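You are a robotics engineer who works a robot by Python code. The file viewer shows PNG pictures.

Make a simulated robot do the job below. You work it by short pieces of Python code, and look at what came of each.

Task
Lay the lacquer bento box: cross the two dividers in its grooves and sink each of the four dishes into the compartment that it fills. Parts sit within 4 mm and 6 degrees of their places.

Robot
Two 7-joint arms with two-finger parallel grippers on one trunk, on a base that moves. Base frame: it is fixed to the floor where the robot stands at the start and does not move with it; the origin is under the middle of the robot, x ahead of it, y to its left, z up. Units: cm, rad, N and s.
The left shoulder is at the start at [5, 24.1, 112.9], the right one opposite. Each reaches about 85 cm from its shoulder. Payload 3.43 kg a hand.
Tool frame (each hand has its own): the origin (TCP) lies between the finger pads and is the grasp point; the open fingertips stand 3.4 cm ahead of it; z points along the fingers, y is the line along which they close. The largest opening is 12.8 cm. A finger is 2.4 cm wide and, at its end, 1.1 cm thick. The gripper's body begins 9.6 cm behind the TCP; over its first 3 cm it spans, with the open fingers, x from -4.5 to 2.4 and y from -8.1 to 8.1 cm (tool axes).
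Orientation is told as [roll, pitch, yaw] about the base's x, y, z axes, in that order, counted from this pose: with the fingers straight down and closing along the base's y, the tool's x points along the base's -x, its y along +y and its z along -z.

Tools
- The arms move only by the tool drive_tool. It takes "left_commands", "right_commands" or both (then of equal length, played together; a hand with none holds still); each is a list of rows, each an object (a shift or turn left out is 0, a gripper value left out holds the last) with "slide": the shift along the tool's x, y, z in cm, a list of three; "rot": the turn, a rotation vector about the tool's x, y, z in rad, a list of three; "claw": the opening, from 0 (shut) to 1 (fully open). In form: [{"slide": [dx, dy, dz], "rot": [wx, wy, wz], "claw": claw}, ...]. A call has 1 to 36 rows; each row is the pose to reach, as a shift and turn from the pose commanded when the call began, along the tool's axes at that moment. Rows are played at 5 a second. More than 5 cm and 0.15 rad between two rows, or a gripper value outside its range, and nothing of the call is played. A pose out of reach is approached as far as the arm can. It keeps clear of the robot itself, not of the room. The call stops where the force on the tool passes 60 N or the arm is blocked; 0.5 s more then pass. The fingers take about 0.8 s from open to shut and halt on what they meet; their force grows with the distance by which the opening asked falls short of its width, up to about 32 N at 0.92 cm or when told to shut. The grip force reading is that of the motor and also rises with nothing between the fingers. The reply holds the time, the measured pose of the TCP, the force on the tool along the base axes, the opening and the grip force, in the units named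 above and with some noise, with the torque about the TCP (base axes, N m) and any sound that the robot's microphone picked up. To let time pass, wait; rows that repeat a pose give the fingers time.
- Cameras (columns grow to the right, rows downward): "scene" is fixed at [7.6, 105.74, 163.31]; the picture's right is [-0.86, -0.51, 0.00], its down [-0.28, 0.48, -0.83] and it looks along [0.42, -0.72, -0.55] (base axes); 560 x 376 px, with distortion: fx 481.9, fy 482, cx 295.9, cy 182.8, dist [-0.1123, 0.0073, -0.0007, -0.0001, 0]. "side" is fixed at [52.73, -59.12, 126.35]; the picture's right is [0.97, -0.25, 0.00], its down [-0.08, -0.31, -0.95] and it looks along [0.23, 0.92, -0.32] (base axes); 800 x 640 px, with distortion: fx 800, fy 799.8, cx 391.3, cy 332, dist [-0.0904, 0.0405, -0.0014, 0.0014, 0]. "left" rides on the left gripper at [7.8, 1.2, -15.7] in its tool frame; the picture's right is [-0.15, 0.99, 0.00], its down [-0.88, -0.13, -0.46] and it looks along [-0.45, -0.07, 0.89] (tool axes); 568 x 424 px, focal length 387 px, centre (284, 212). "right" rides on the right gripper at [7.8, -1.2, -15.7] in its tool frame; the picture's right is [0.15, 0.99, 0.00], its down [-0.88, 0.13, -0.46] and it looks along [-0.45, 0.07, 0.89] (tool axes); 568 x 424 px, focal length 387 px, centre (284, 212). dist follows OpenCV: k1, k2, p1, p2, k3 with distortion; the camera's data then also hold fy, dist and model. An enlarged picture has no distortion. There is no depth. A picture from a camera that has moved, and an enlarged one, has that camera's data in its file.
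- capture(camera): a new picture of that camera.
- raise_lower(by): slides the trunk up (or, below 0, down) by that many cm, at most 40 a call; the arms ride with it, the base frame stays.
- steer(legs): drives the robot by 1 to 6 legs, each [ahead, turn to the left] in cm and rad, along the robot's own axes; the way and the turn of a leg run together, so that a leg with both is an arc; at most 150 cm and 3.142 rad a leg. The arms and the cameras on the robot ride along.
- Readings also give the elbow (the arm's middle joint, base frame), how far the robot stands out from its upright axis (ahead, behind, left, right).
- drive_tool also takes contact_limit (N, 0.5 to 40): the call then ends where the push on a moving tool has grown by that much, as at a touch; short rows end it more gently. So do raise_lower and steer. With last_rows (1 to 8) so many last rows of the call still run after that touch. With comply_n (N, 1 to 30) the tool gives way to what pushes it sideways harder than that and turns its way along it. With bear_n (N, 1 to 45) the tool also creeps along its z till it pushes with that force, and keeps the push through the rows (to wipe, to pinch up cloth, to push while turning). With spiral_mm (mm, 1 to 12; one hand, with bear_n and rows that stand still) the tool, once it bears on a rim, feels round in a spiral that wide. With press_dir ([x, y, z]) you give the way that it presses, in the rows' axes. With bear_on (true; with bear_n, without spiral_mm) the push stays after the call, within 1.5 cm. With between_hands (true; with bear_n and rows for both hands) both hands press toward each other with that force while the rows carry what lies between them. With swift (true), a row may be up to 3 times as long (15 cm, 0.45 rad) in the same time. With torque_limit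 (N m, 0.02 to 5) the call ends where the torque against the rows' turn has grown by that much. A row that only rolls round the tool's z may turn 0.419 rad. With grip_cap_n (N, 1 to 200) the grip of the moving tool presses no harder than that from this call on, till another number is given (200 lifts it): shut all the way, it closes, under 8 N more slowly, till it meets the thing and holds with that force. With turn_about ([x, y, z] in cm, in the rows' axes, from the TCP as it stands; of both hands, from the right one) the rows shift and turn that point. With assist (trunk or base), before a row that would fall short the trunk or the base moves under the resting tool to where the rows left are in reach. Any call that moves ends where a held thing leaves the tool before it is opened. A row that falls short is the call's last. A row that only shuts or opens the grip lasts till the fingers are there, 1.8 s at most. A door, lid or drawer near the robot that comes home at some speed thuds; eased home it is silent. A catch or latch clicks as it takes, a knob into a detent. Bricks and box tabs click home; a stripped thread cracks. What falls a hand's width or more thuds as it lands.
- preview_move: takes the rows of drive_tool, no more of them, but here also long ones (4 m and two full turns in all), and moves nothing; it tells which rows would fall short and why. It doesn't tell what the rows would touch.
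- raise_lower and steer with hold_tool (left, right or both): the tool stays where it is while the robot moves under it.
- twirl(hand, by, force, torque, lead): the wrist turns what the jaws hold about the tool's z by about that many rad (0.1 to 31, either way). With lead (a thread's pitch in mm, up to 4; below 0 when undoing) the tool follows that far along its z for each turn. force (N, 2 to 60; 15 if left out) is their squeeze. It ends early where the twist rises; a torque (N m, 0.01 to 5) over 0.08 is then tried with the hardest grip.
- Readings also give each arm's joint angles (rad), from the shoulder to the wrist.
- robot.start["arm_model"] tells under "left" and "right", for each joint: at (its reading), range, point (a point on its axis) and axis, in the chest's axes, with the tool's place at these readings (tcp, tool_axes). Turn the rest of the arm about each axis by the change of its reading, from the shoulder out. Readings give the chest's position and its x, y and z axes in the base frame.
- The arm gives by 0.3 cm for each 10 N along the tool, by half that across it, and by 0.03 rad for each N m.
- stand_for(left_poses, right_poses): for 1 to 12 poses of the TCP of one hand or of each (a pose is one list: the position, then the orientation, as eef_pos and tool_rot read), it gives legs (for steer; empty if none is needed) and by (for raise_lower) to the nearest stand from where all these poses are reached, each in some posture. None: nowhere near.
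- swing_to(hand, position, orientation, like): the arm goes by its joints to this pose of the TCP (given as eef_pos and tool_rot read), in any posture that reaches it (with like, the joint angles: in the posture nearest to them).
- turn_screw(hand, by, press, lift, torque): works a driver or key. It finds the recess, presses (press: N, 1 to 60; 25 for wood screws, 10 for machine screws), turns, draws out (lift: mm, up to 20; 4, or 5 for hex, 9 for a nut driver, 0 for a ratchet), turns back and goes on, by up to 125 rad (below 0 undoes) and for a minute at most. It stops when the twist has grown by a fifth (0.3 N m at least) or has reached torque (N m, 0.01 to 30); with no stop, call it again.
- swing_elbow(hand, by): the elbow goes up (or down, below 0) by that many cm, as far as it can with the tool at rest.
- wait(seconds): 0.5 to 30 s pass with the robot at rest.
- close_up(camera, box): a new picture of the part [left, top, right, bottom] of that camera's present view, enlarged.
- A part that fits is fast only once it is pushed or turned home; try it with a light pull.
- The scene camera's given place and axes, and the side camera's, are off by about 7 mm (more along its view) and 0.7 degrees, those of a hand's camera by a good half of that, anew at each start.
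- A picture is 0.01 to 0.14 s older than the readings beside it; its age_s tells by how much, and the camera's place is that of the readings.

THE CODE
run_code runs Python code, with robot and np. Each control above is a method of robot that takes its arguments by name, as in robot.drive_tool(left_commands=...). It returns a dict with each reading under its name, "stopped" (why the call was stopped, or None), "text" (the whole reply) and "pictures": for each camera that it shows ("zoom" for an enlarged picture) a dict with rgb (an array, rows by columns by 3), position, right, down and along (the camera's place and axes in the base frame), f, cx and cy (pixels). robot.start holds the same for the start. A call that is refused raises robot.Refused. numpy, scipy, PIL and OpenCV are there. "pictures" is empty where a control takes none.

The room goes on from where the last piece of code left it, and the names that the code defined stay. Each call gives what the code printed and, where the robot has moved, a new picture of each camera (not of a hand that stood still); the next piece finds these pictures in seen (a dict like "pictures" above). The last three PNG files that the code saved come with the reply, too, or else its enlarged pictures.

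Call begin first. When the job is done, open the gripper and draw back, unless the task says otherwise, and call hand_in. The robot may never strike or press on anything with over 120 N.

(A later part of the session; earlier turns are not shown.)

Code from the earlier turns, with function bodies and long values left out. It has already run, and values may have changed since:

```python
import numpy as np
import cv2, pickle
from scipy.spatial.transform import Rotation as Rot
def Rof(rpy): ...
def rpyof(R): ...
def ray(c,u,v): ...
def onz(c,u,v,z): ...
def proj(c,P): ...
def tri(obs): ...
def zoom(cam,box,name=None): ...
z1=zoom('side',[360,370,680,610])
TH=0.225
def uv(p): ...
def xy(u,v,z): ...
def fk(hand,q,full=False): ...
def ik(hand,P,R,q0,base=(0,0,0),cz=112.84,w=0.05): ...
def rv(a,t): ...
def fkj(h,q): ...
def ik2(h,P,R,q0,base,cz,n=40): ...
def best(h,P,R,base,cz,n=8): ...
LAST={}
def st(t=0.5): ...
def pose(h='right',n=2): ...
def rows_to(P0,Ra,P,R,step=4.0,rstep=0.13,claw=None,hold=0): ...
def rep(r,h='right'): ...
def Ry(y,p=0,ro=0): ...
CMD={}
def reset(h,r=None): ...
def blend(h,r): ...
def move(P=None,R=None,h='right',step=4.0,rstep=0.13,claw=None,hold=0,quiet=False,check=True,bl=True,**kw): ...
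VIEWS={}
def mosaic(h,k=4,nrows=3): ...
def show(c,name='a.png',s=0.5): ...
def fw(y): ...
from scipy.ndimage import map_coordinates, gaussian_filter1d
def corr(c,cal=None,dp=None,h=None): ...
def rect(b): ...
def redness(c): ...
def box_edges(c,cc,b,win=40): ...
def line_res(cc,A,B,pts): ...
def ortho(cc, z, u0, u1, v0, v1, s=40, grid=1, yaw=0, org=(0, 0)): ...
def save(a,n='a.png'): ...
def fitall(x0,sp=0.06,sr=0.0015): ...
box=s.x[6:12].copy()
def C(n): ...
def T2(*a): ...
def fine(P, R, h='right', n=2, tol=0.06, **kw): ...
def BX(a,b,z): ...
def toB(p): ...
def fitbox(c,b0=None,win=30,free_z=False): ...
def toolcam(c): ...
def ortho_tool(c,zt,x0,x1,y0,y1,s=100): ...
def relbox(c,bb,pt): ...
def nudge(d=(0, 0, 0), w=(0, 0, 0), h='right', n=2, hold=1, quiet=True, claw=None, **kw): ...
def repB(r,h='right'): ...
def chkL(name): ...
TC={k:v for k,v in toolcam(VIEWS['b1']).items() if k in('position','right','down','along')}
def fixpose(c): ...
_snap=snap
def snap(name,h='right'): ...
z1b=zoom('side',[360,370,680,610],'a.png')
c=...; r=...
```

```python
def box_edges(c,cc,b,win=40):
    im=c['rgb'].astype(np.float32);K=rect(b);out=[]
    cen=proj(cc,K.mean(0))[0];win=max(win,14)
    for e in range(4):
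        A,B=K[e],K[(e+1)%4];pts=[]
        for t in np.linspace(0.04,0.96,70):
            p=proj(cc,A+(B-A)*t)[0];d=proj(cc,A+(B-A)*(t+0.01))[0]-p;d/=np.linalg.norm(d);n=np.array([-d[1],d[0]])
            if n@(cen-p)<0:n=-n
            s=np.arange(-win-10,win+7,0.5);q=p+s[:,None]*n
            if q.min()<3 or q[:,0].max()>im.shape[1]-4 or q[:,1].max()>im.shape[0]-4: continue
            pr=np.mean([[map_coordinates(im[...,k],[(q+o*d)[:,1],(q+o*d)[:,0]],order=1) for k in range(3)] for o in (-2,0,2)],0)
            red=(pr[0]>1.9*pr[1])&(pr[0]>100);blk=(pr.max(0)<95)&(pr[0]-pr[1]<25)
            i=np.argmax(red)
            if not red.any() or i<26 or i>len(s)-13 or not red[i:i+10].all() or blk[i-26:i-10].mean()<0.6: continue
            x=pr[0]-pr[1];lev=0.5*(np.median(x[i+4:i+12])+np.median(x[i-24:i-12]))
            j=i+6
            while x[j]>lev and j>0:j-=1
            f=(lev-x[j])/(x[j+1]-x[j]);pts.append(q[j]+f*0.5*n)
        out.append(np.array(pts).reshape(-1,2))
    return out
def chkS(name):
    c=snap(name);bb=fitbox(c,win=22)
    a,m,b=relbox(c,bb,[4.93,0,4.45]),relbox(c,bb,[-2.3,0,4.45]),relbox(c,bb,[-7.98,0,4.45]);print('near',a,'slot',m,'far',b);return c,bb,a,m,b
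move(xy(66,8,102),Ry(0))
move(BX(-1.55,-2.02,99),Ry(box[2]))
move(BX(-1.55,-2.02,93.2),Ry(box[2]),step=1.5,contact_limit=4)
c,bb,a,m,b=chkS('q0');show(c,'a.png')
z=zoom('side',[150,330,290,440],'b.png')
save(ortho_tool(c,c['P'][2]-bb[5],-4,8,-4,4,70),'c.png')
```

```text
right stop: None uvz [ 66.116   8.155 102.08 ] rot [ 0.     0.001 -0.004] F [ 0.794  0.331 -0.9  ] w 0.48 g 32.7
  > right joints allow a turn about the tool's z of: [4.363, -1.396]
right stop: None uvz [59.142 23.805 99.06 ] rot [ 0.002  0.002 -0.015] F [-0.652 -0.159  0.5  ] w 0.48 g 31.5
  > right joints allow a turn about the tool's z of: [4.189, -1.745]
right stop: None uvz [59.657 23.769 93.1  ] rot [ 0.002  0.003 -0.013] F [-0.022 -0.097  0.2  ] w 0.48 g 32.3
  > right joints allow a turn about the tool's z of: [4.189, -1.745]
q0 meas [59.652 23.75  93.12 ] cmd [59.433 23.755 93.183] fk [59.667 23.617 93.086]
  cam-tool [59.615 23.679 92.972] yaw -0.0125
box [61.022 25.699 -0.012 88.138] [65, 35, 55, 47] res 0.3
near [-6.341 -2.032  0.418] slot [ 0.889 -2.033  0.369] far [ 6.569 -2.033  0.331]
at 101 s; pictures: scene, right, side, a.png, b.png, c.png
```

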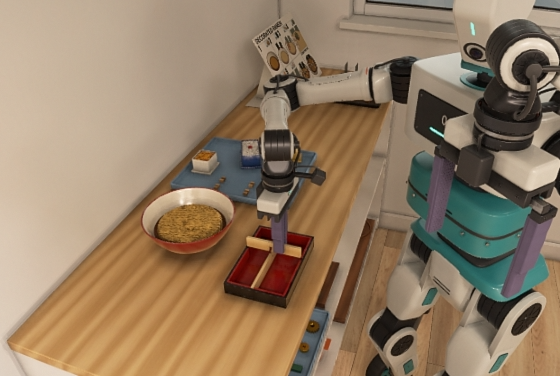

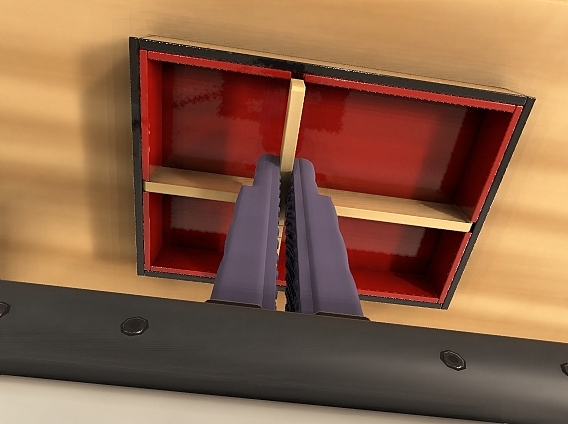

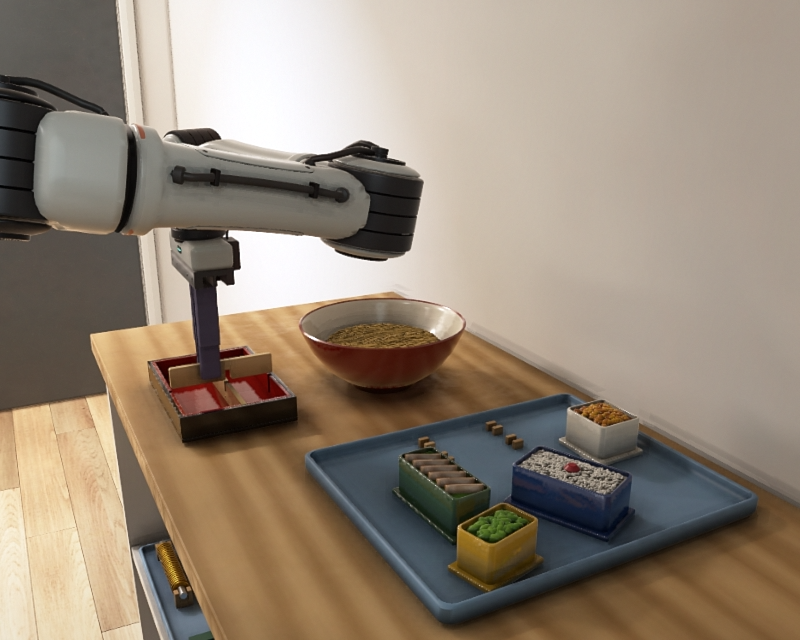

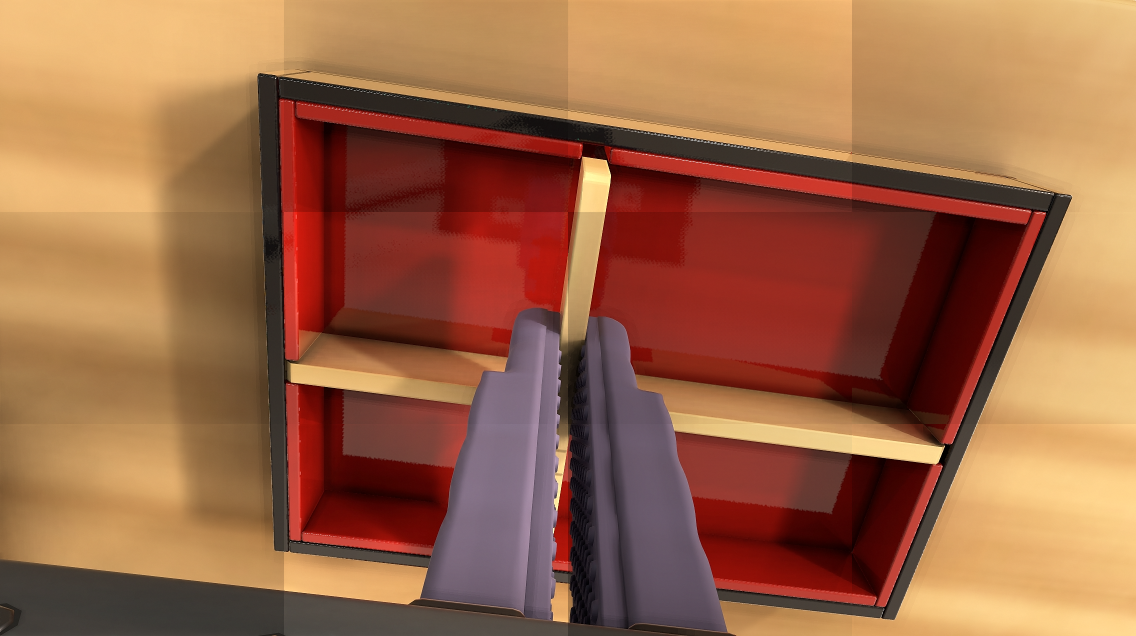

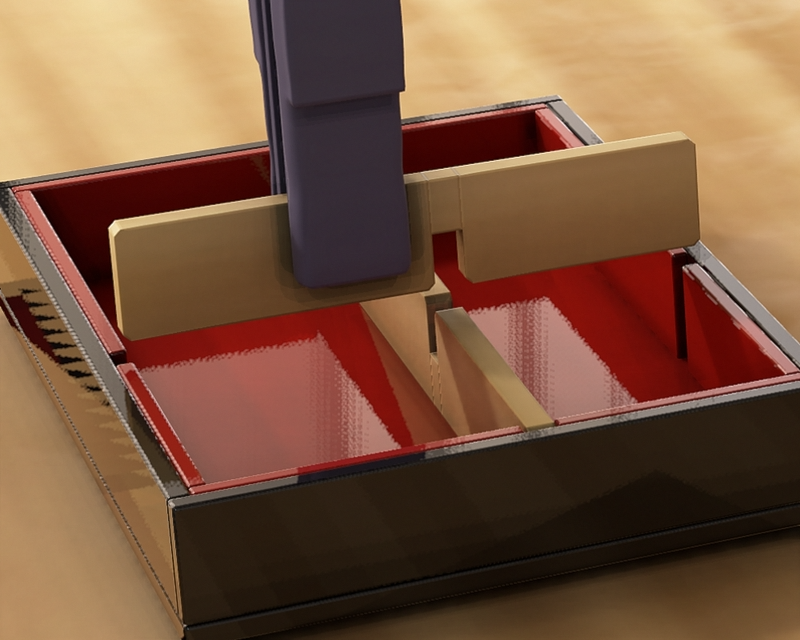

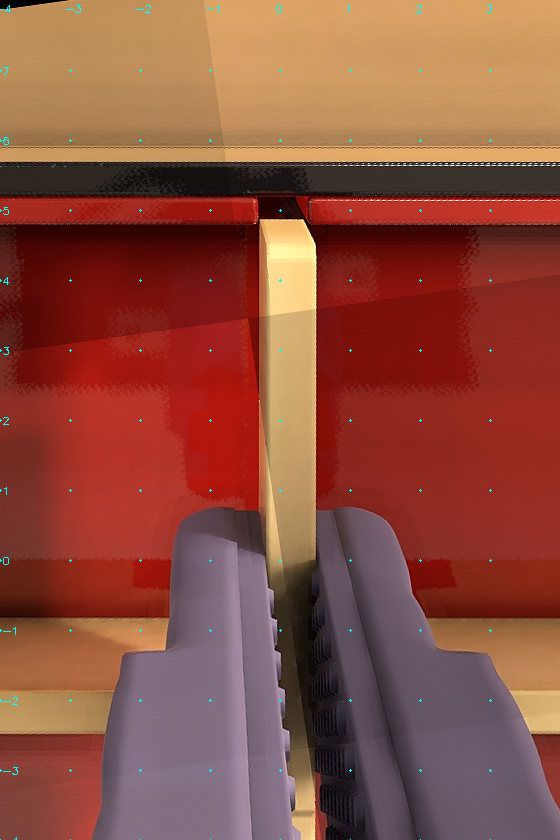

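```python
nudge((-0.13,0.02,-0.15),n=2)
c,bb,a,m,b=chkS('q1')
du=0.75-m[0];dv=-2.01-m[1]
r=nudge((0.7*du,0.7*dv,-0.75),n=8,contact_limit=4)
c,bb,a,m,b=chkS('q2')
z=zoom('side',[150,330,290,440],'b.png')
save(ortho_tool(c,c['P'][2]-bb[5],-4,8,-4,4,70),'c.png')
```

```text
stop: None B [-1.389 -1.976 92.88 ] rot [ 0.002  0.003 -0.   ] F [-0.866 -0.222 -1.1  ] T [-0.014 -0.017 -0.02 ] w 0.48 31.8
q1 meas [59.547 23.784 92.87 ] cmd [59.303 23.777 93.033] fk [59.494 23.696 92.92 ]
  cam-tool [59.314 23.741 92.958] yaw -0.0119
box [60.927 25.659 -0.012 88.28 ] [63, 36, 56, 48] res 0.22
near [-6.537 -1.926  0.245] slot [ 0.693 -1.926  0.219] far [ 6.373 -1.926  0.199]
stop: stopped in row 8 (right hand): the force on the tool changed by as much as was asked; the commanded pose now lies on the row's line, as far along as the tool got B [-1.669 -2.039 92.41 ] rot [-0.001 -0.001 -0.003] F [-0.28  -0.349 -0.4  ] T [ 0.001 -0.041 -0.01 ] w 0.48 31.8
  > stopped in row 8 (right hand): the force on the tool changed by as much as was asked; the commanded pose now lies on the row's line, as far along as the tool got
q2 meas [59.235 23.763 92.42 ] cmd [59.269 23.735 92.41 ] fk [59.311 23.684 92.495]
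  cam-tool [59.382 23.919 92.547] yaw -0.016
box [61.125 25.854 -0.013 88.264] [65, 33, 62, 44] res 0.19
near [-6.632 -1.951 -0.183] slot [ 0.598 -1.969 -0.16 ] far [ 6.278 -1.983 -0.142]
at 105 s; pictures: scene, right, side, b.png, c.png
```

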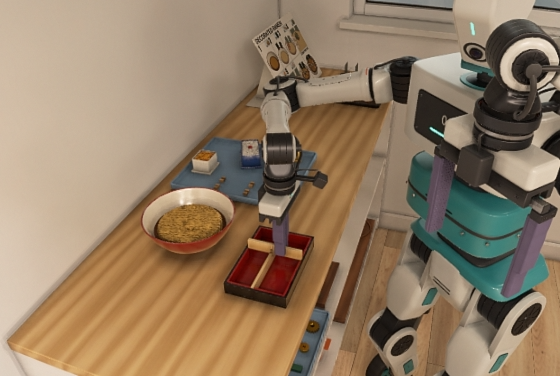

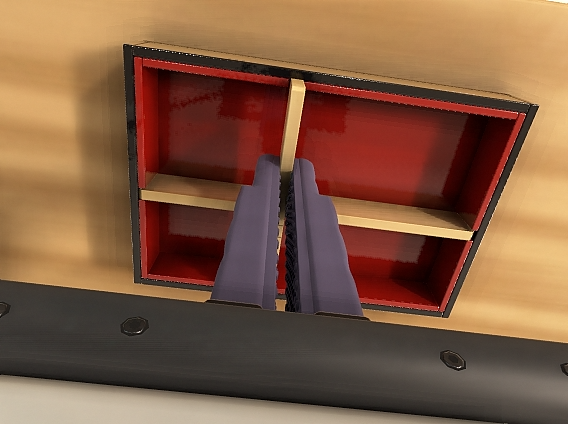

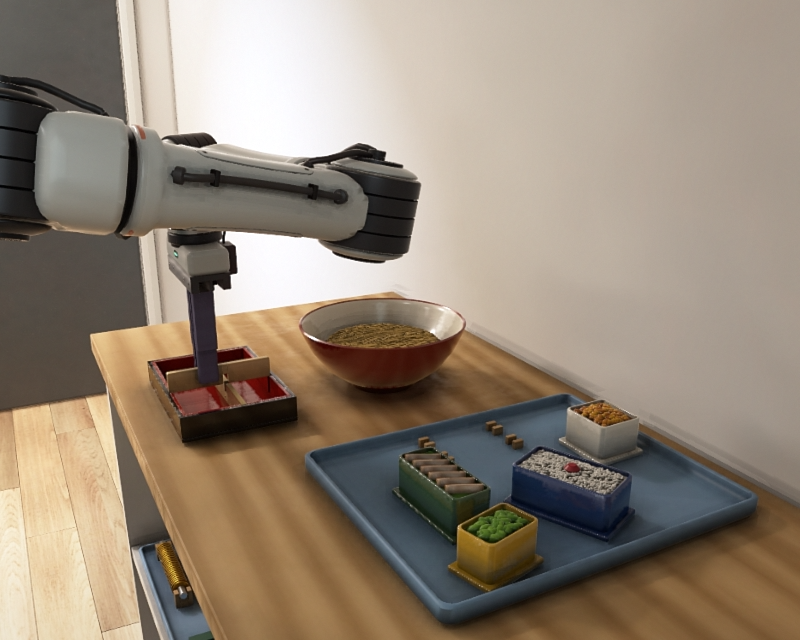

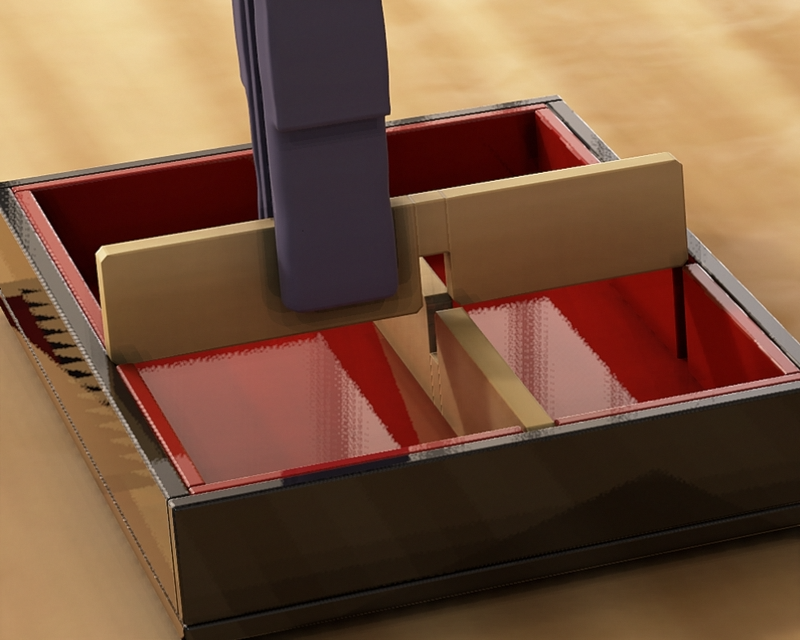

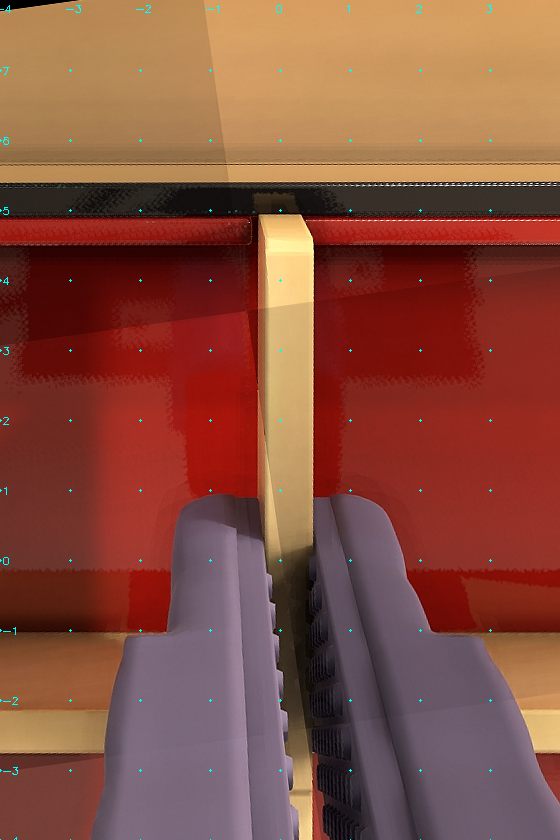

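```python
nudge((0.12,-0.04,0.03),n=2)
c,bb,a,m,b=chkS('q3')
du=0.75-m[0];dv=-2.01-m[1]
if abs(du)>0.06 or abs(dv)>0.035:
    nudge((0.6*du,0.6*dv,0),n=1);c,bb,a,m,b=chkS('q3')
r=nudge((0,0,-0.8),n=8,contact_limit=5)
c,bb,a,m,b=chkS('q4')
z=zoom('side',[150,330,290,440],'b.png')
save(ortho_tool(c,c['P'][2]-bb[5],-4,8,-4,4,70),'c.png')
```

```text
stop: None B [-1.483 -2.079 92.63 ] rot [ 0.001 -0.001 -0.003] F [ 0.88 -0.19 -0.8 ] T [-0.02   0.004  0.02 ] w 0.48 31.6
q3 meas [59.472 23.678 92.64 ] cmd [59.389 23.693 92.44 ] fk [59.517 23.63  92.618]
  cam-tool [59.323 23.818 92.498] yaw -0.0161
box [60.921 25.796 -0.013 88.108] [66, 35, 59, 47] res 0.17
near [-6.498 -1.992 -0.064] slot [ 0.732 -2.012 -0.058] far [ 6.412 -2.028 -0.053]
stop: None B [-1.554 -2.074 91.78 ] rot [-0.001 -0.001 -0.003] F [-0.056  0.217 -1.1  ] T [0.004 0.02  0.01 ] w 0.48 32.1
q4 meas [59.384 23.698 91.78 ] cmd [59.389 23.693 91.64 ] fk [59.381 23.741 91.785]
  cam-tool [59.307 23.892 91.768] yaw -0.0153
box [60.937 25.806 -0.013 88.21 ] [64, 18, 60, 44] res 0.2
near [-6.536 -1.934 -0.891] slot [ 0.693 -1.953 -0.892] far [ 6.373 -1.968 -0.893]
at 108 s; pictures: scene, right, side, b.png, c.png
```

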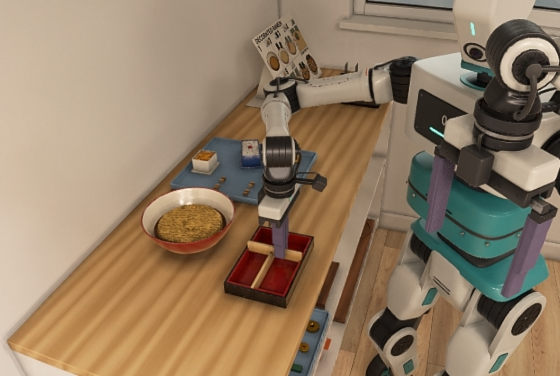

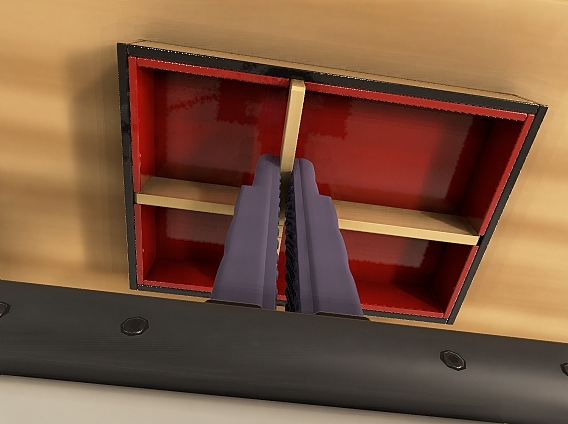

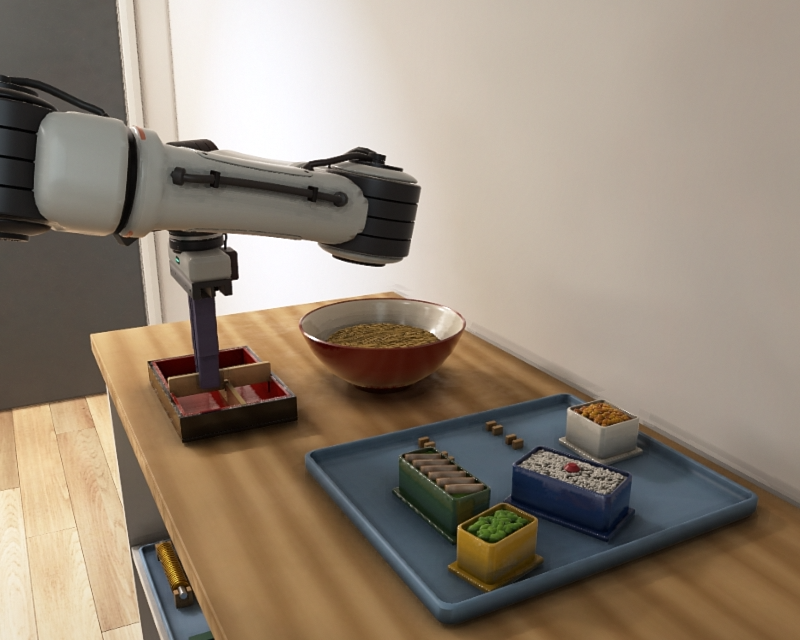

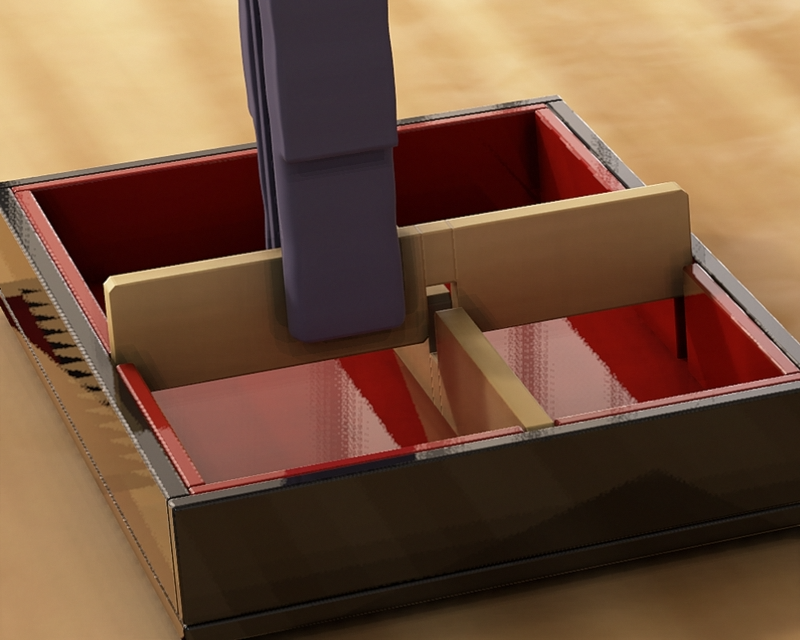

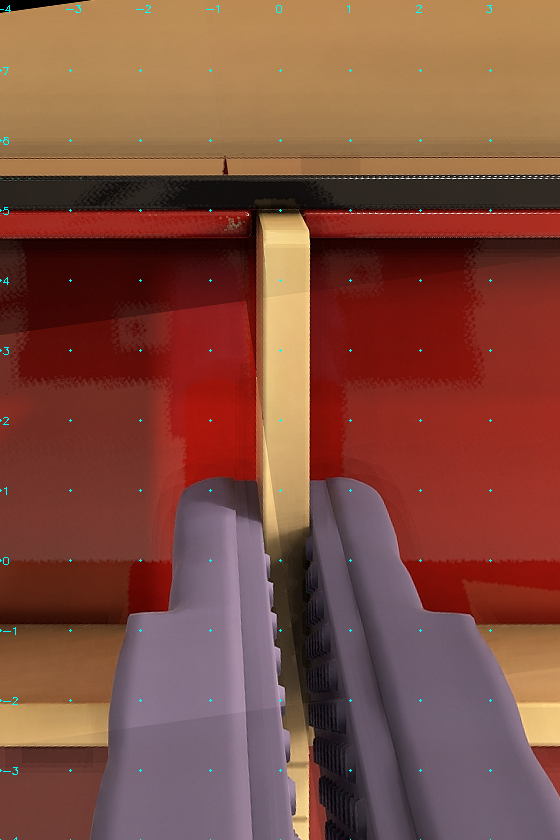

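```python
r=nudge((0.04,-0.03,-0.2),n=2,contact_limit=5)
r=nudge((0,0,-1.9),n=16,contact_limit=6)
c,bb,a,m,b=chkS('q5')
z=zoom('side',[150,330,290,440],'b.png')
z=zoom('scene',[220,215,325,310],'c.png')
```

```text
stop: None B [-1.424 -2.041 91.77 ] rot [-0.001  0.001 -0.001] F [-1.65  -1.485  0.2  ] T [-0.031  0.048  0.06 ] w 0.48 32.3
stop: stopped in row 17 (right hand): the force on the tool changed by as much as was asked; the commanded pose now lies on the row's line, as far along as the tool got B [-1.354 -2.004 90.   ] rot [ 0.001  0.003 -0.001] F [ 0.09  -0.531  0.4  ] T [0.014 0.017 0.02 ] w 0.48 32.3
  > stopped in row 17 (right hand): the force on the tool changed by as much as was asked; the commanded pose now lies on the row's line, as far along as the tool got
q5 meas [59.584 23.765 90.   ] cmd [59.584 23.765 90.   ] fk [59.588 23.604 89.996]
  cam-tool [59.57  23.798 89.965] yaw -0.0142
box [61.082 25.79  -0.013 88.194] [64, 0, 31, 38] res 0.12
near [-6.426 -2.009 -2.668] slot [ 0.804 -2.018 -2.684] far [ 6.484 -2.025 -2.697]
at 114 s; pictures: scene, right, side, b.png, c.png
```

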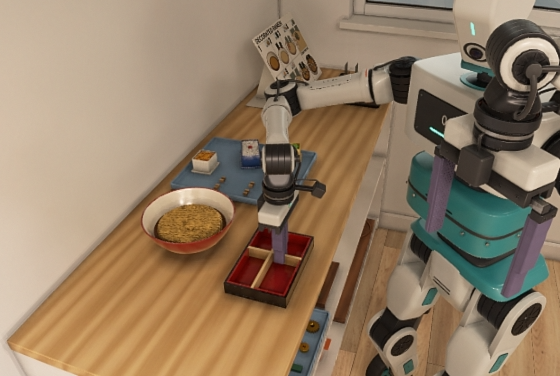

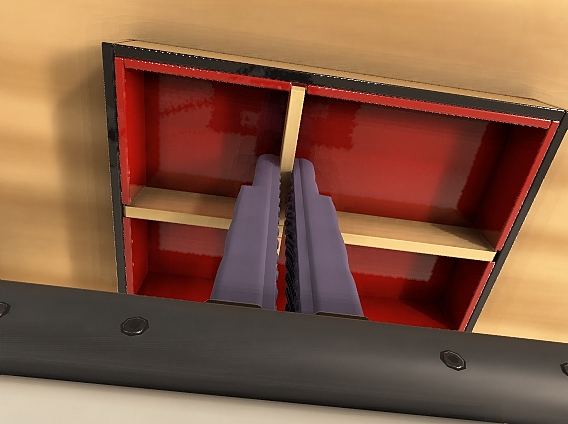

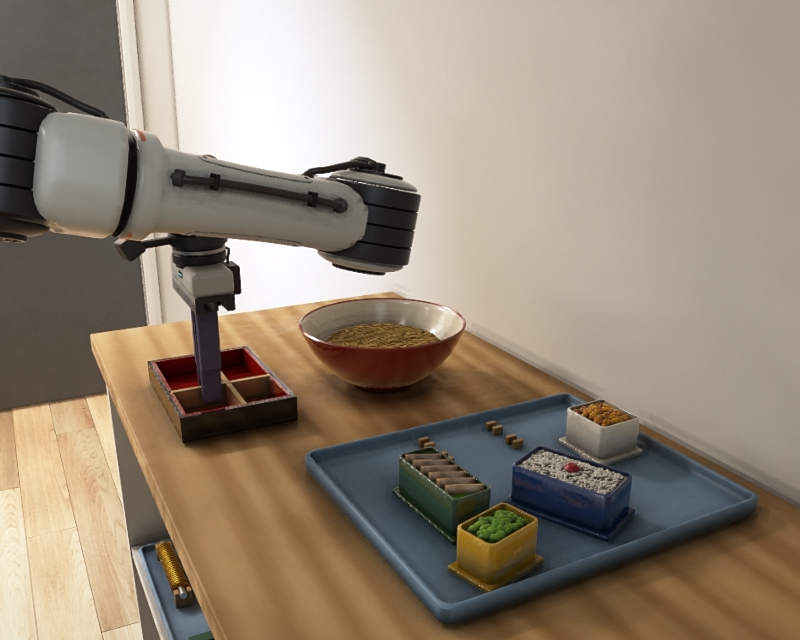

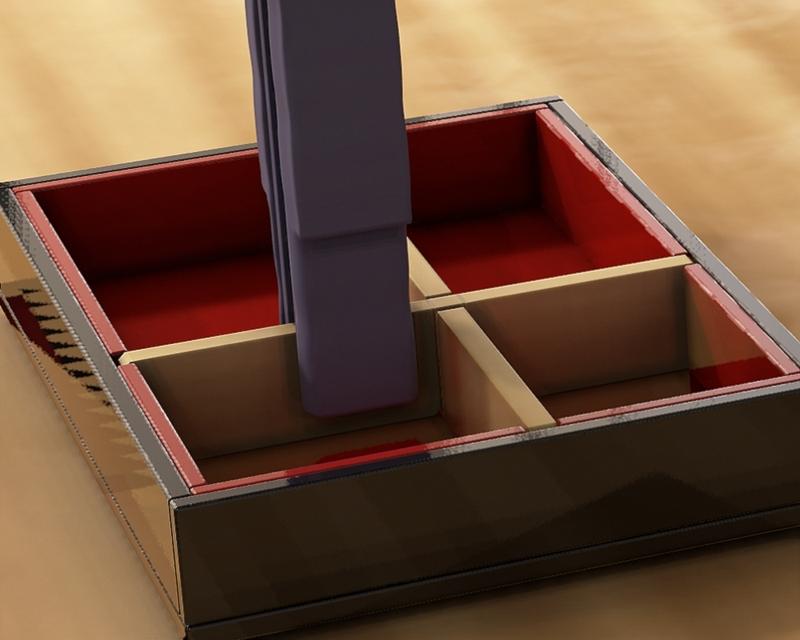

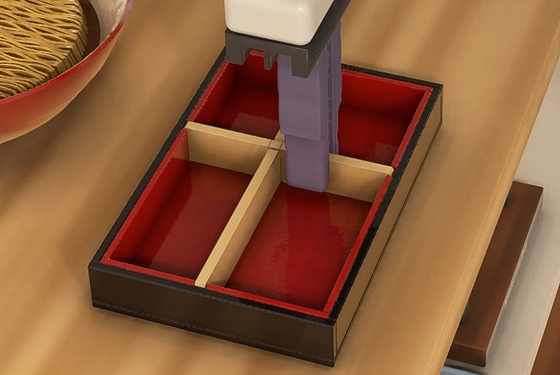

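```python
r=nudge((0,0,0),n=1,hold=2,claw=0.19)
move(BX(-1.4,-2.02,96),Ry(box[2]),step=1.5)
move(BX(-1.0,0,104),Ry(box[2]),claw=1.0,step=2)
c=snap('b8');bb=fitbox(c,win=22)
save(ortho(corr(c),bb[5],-8,8,-11.5,11.5,50,1,bb[2],bb[:2]),'a.png')
move(xy(70,-17,108),Ry(0))
c=snap('t0');show(c,'b.png')
move(xy(87,-14,108),Ry(0))
c=snap('t1');show(c,'c.png')
```

```text
stop: None B [-1.354 -2.004 90.   ] rot [ 0.001  0.003 -0.001] F [ 0.37  -0.182 -0.7  ] T [ 0.002  0.01  -0.01 ] w 2.35 0.1
right stop: None uvz [59.623 23.623 96.12 ] rot [ 0.002  0.    -0.013] F [-0.254 -0.66   0.6  ] w 2.35 g 0.1
  > right joints allow a turn about the tool's z of: [4.189, -1.745]
right stop: None uvz [ 59.954  25.65  104.15 ] rot [ 0.     0.002 -0.013] F [-0.563  0.231  0.1  ] w 12.78 g 0.1
  > right joints allow a turn about the tool's z of: [4.189, -1.745]
b8 meas [ 59.968  25.668 104.15 ] cmd [ 59.96   25.727 104.05 ] fk [ 59.935  25.826 104.176]
  cam-tool [ 59.976  25.717 104.   ] yaw -0.012
box [61.118 25.619 -0.011 88.195] [43, 67, 66, 55] res 0.17
right stop: None uvz [ 70.293 -16.847 107.88 ] rot [ 0.001 -0.001 -0.005] F [ 0.426  0.518 -1.   ] w 12.78 g 0.0
  > right joints allow a turn about the tool's z of: [5.585, -0.698]
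t0 meas [ 70.282 -16.896 107.89 ] cmd [ 70.073 -16.962 107.97 ] fk [ 70.251 -16.945 107.842]
  cam-tool [ 70.186 -16.737 107.876] yaw -0.0013
right stop: None uvz [ 87.035 -13.888 108.01 ] rot [-0.002  0.002  0.003] F [-0.231 -0.563 -0.3  ] w 12.78 g 0.1
  > right joints allow a turn about the tool's z of: [5.411, -0.349]
t1 meas [ 87.121 -13.785 108.05 ] cmd [ 87.007 -13.978 108.002] fk [ 87.196 -13.723 107.983]
  cam-tool [ 87.167 -13.753 107.922] yaw 0.0052
at 124 s; pictures: scene, right, side, a.png, b.png, c.png
```

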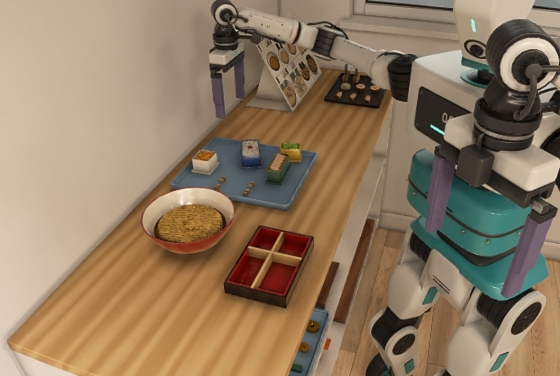

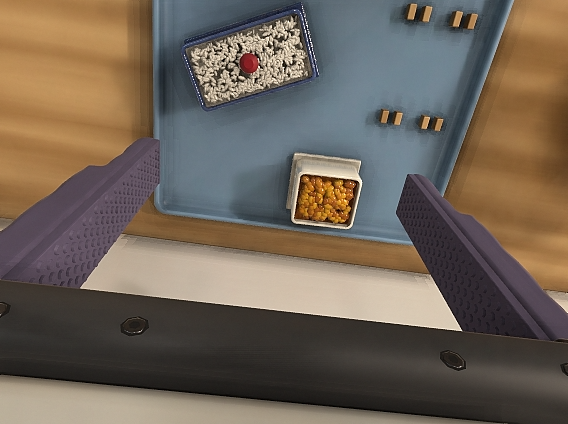

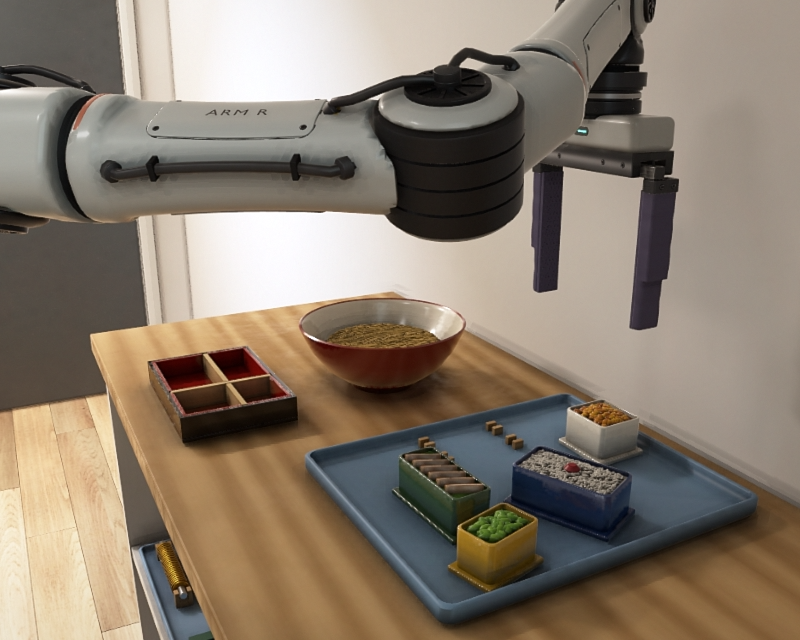

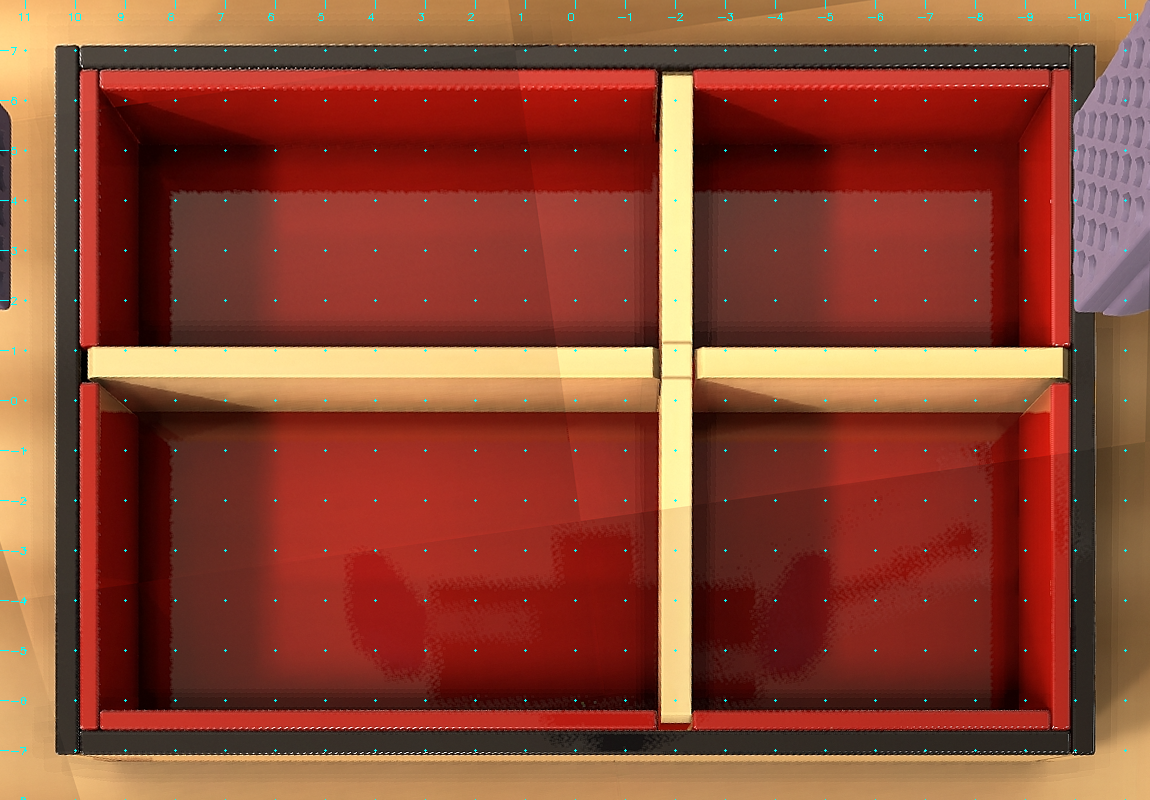

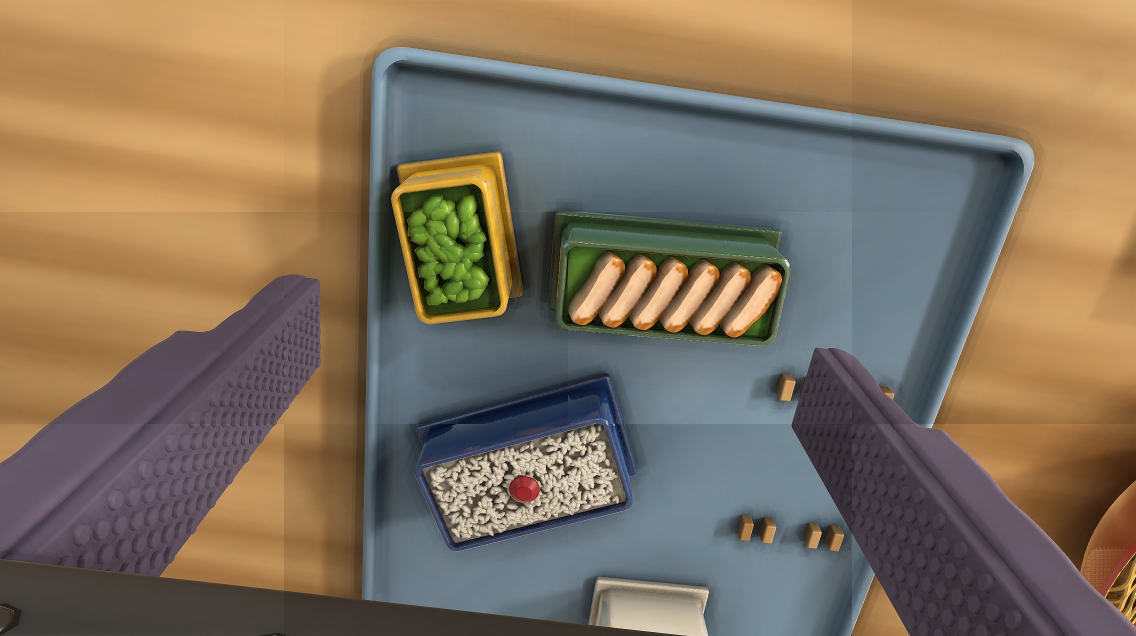

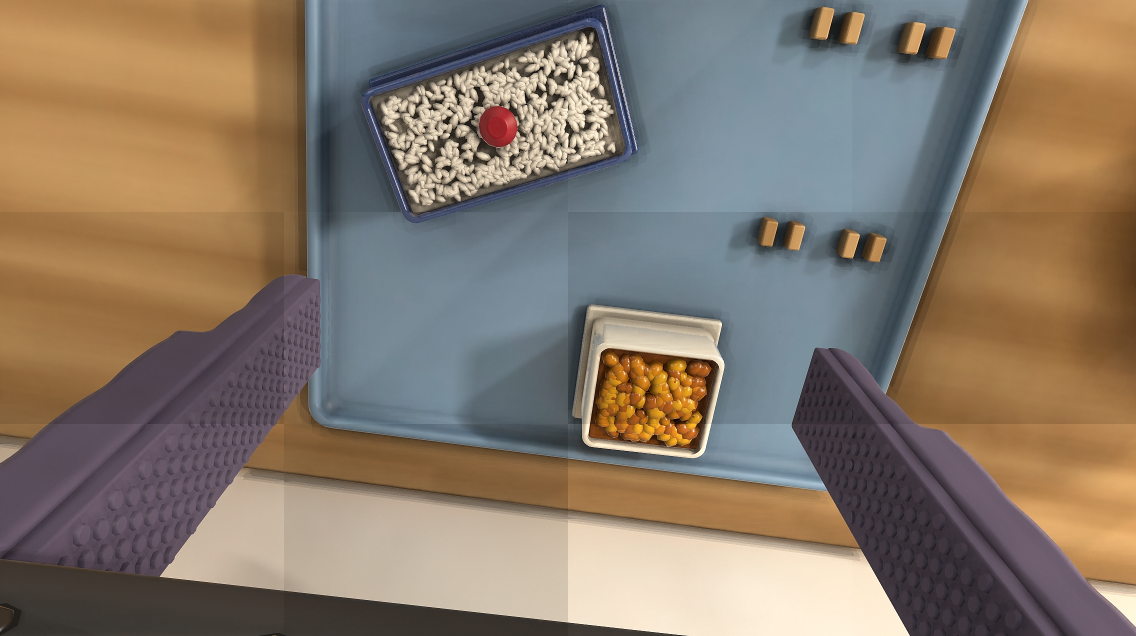

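```python
print('plum',T2('t0',524,488,'t1',498,127))
print('blue foot',T2('t0',609,375,'t1',603,6),T2('t0',636,473,'t1',637,153))
print('blue rim',T2('t0',453,550,'t1',411,222))
print('white foot',T2('t1',590,306,'d0',322,464),T2('t1',721,322,'d0',465,477))
save(ortho(C('t0'),89.95,66,88,-28,-3,40),'a.png')
save(ortho(C('t0'),86.05,66,88,-28,-3,40),'b.png')
save(np.hstack([ortho(C('t1'),89.95,77,101,-27,-3,32),ortho(C('t1'),86.05,77,101,-27,-3,32)]),'c.png')
```

```text
plum (array([ 83.423, -17.242,  89.844]), array([0.039, 0.039]))
blue foot (array([ 78.359, -13.547,  85.739]), array([0.078, 0.078])) (array([ 84.089, -11.025,  85.713]), array([0.041, 0.041]))
blue rim (array([ 87.81 , -20.564,  89.826]), array([0.048, 0.048]))
white foot (array([ 91.628, -12.12 ,  85.918]), array([0.059, 0.059])) (array([91.668, -5.231, 85.392]), array([0.045, 0.045]))
at 124 s; pictures: a.png, b.png, c.png
```

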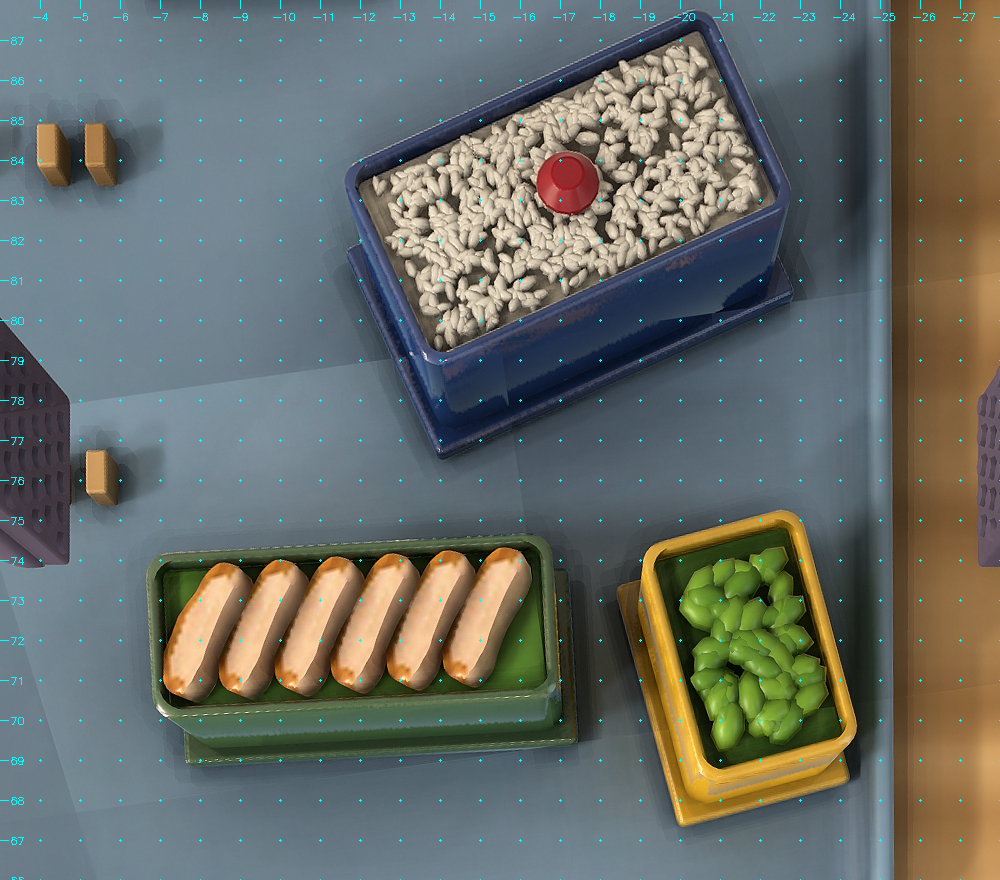

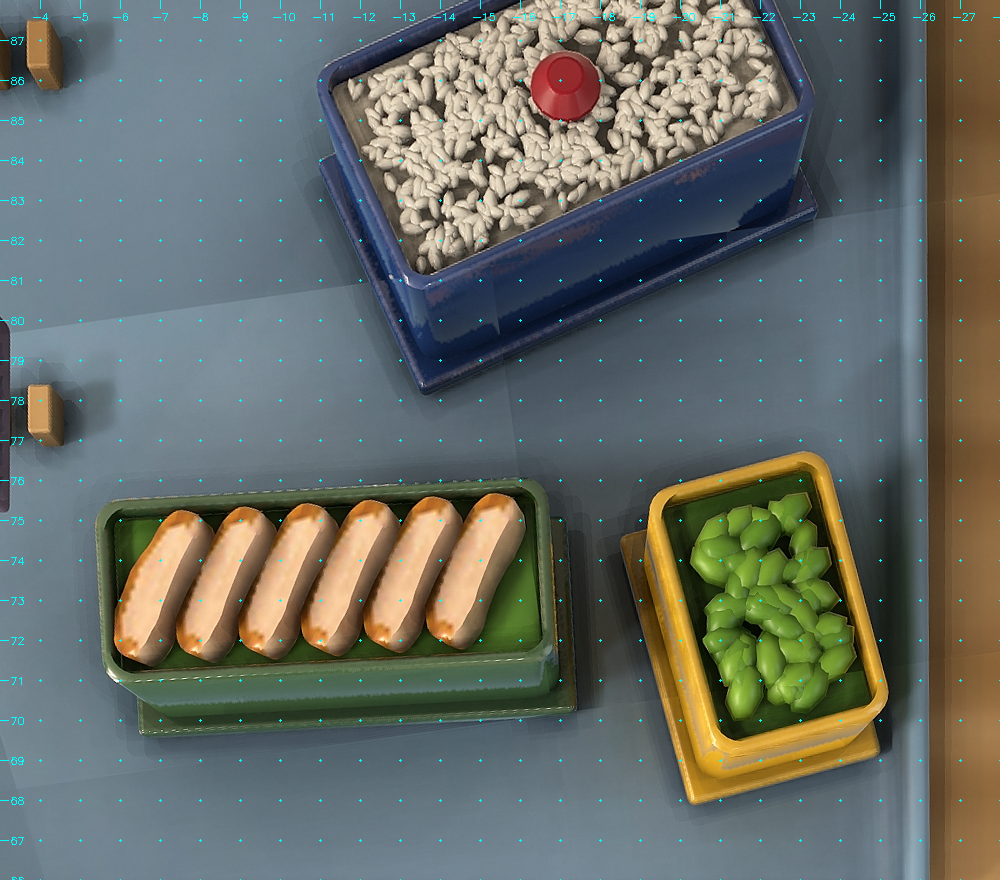

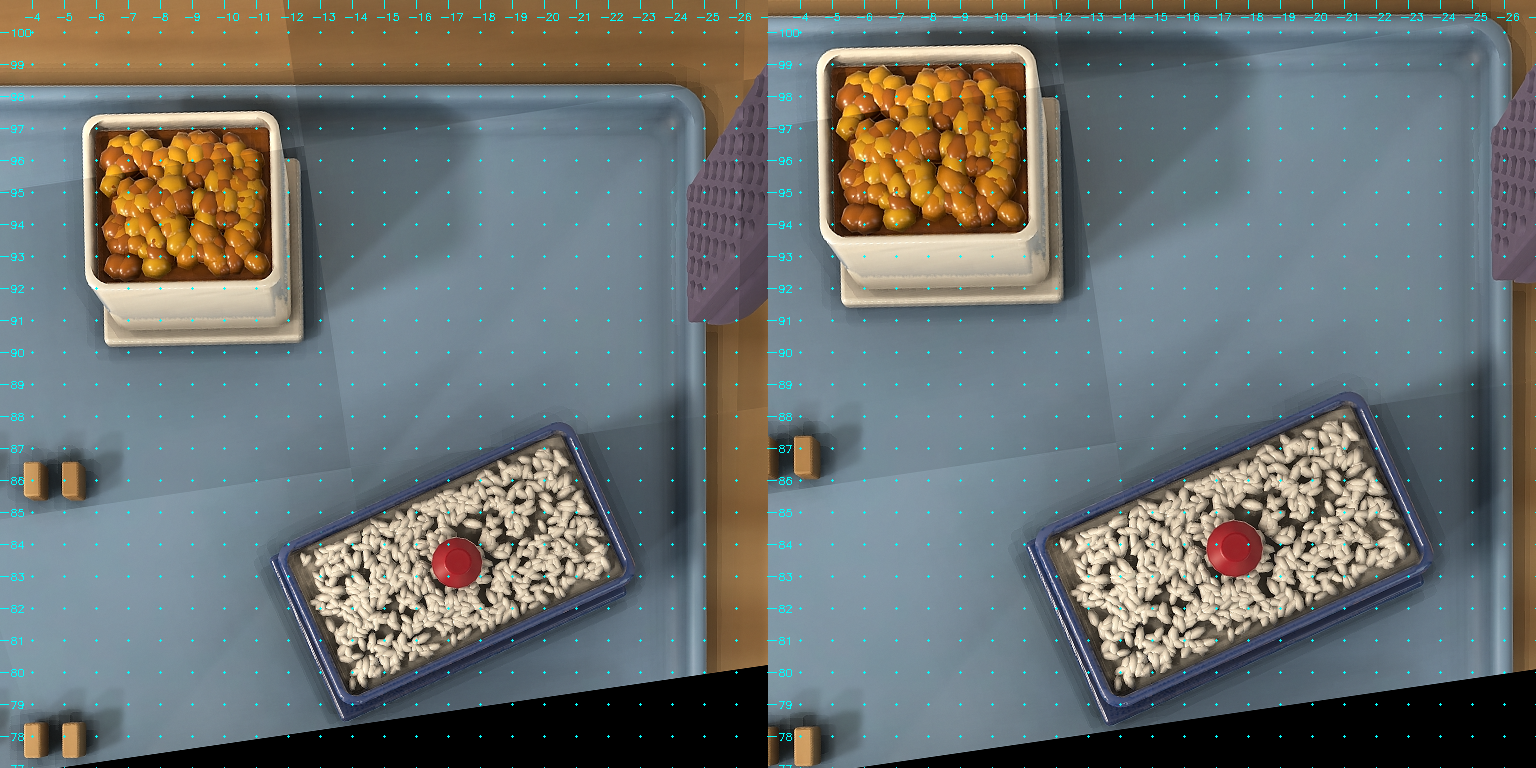

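```python
print('wall',uv(onz(C('t1'),2*245,2*468,84.8)),uv(onz(C('t1'),2*855,2*550,84.8)))
move(xy(93,-8.68,101),Ry(0.02),claw=0.66,step=2.5,contact_limit=8)
move(xy(94.85,-8.68,95),Ry(0.02),step=1.5,contact_limit=5)
c=snap('w0');show(c,'b.png')
save(np.hstack([ortho_tool(c,c['P'][2]-89.8,-5,5,-5.5,5.5,55),ortho_tool(c,c['P'][2]-85.8,-5,5,-5.5,5.5,55)]),'a.png')
```

```text
wall [104.635 -30.289  84.8  ] [104.969   6.415  84.8  ]
right stop: None uvz [ 92.874  -8.68  101.21 ] rot [-0.003  0.     0.021] F [0.839 0.526 0.6  ] w 8.39 g 0.0
  > right joints allow a turn about the tool's z of: [5.585, -0.349]
right stop: None uvz [94.657 -8.78  95.12 ] rot [-0.003  0.001  0.021] F [ 0.15 -0.24  0.3 ] w 8.39 g 0.1
  > right joints allow a turn about the tool's z of: [5.76, -0.175]
w0 meas [94.662 -8.76  95.17 ] cmd [94.818 -8.697 95.02 ] fk [94.811 -8.701 95.03 ]
  cam-tool [94.682 -8.648 95.004] yaw 0.022
at 132 s; pictures: scene, right, side, b.png, a.png
```

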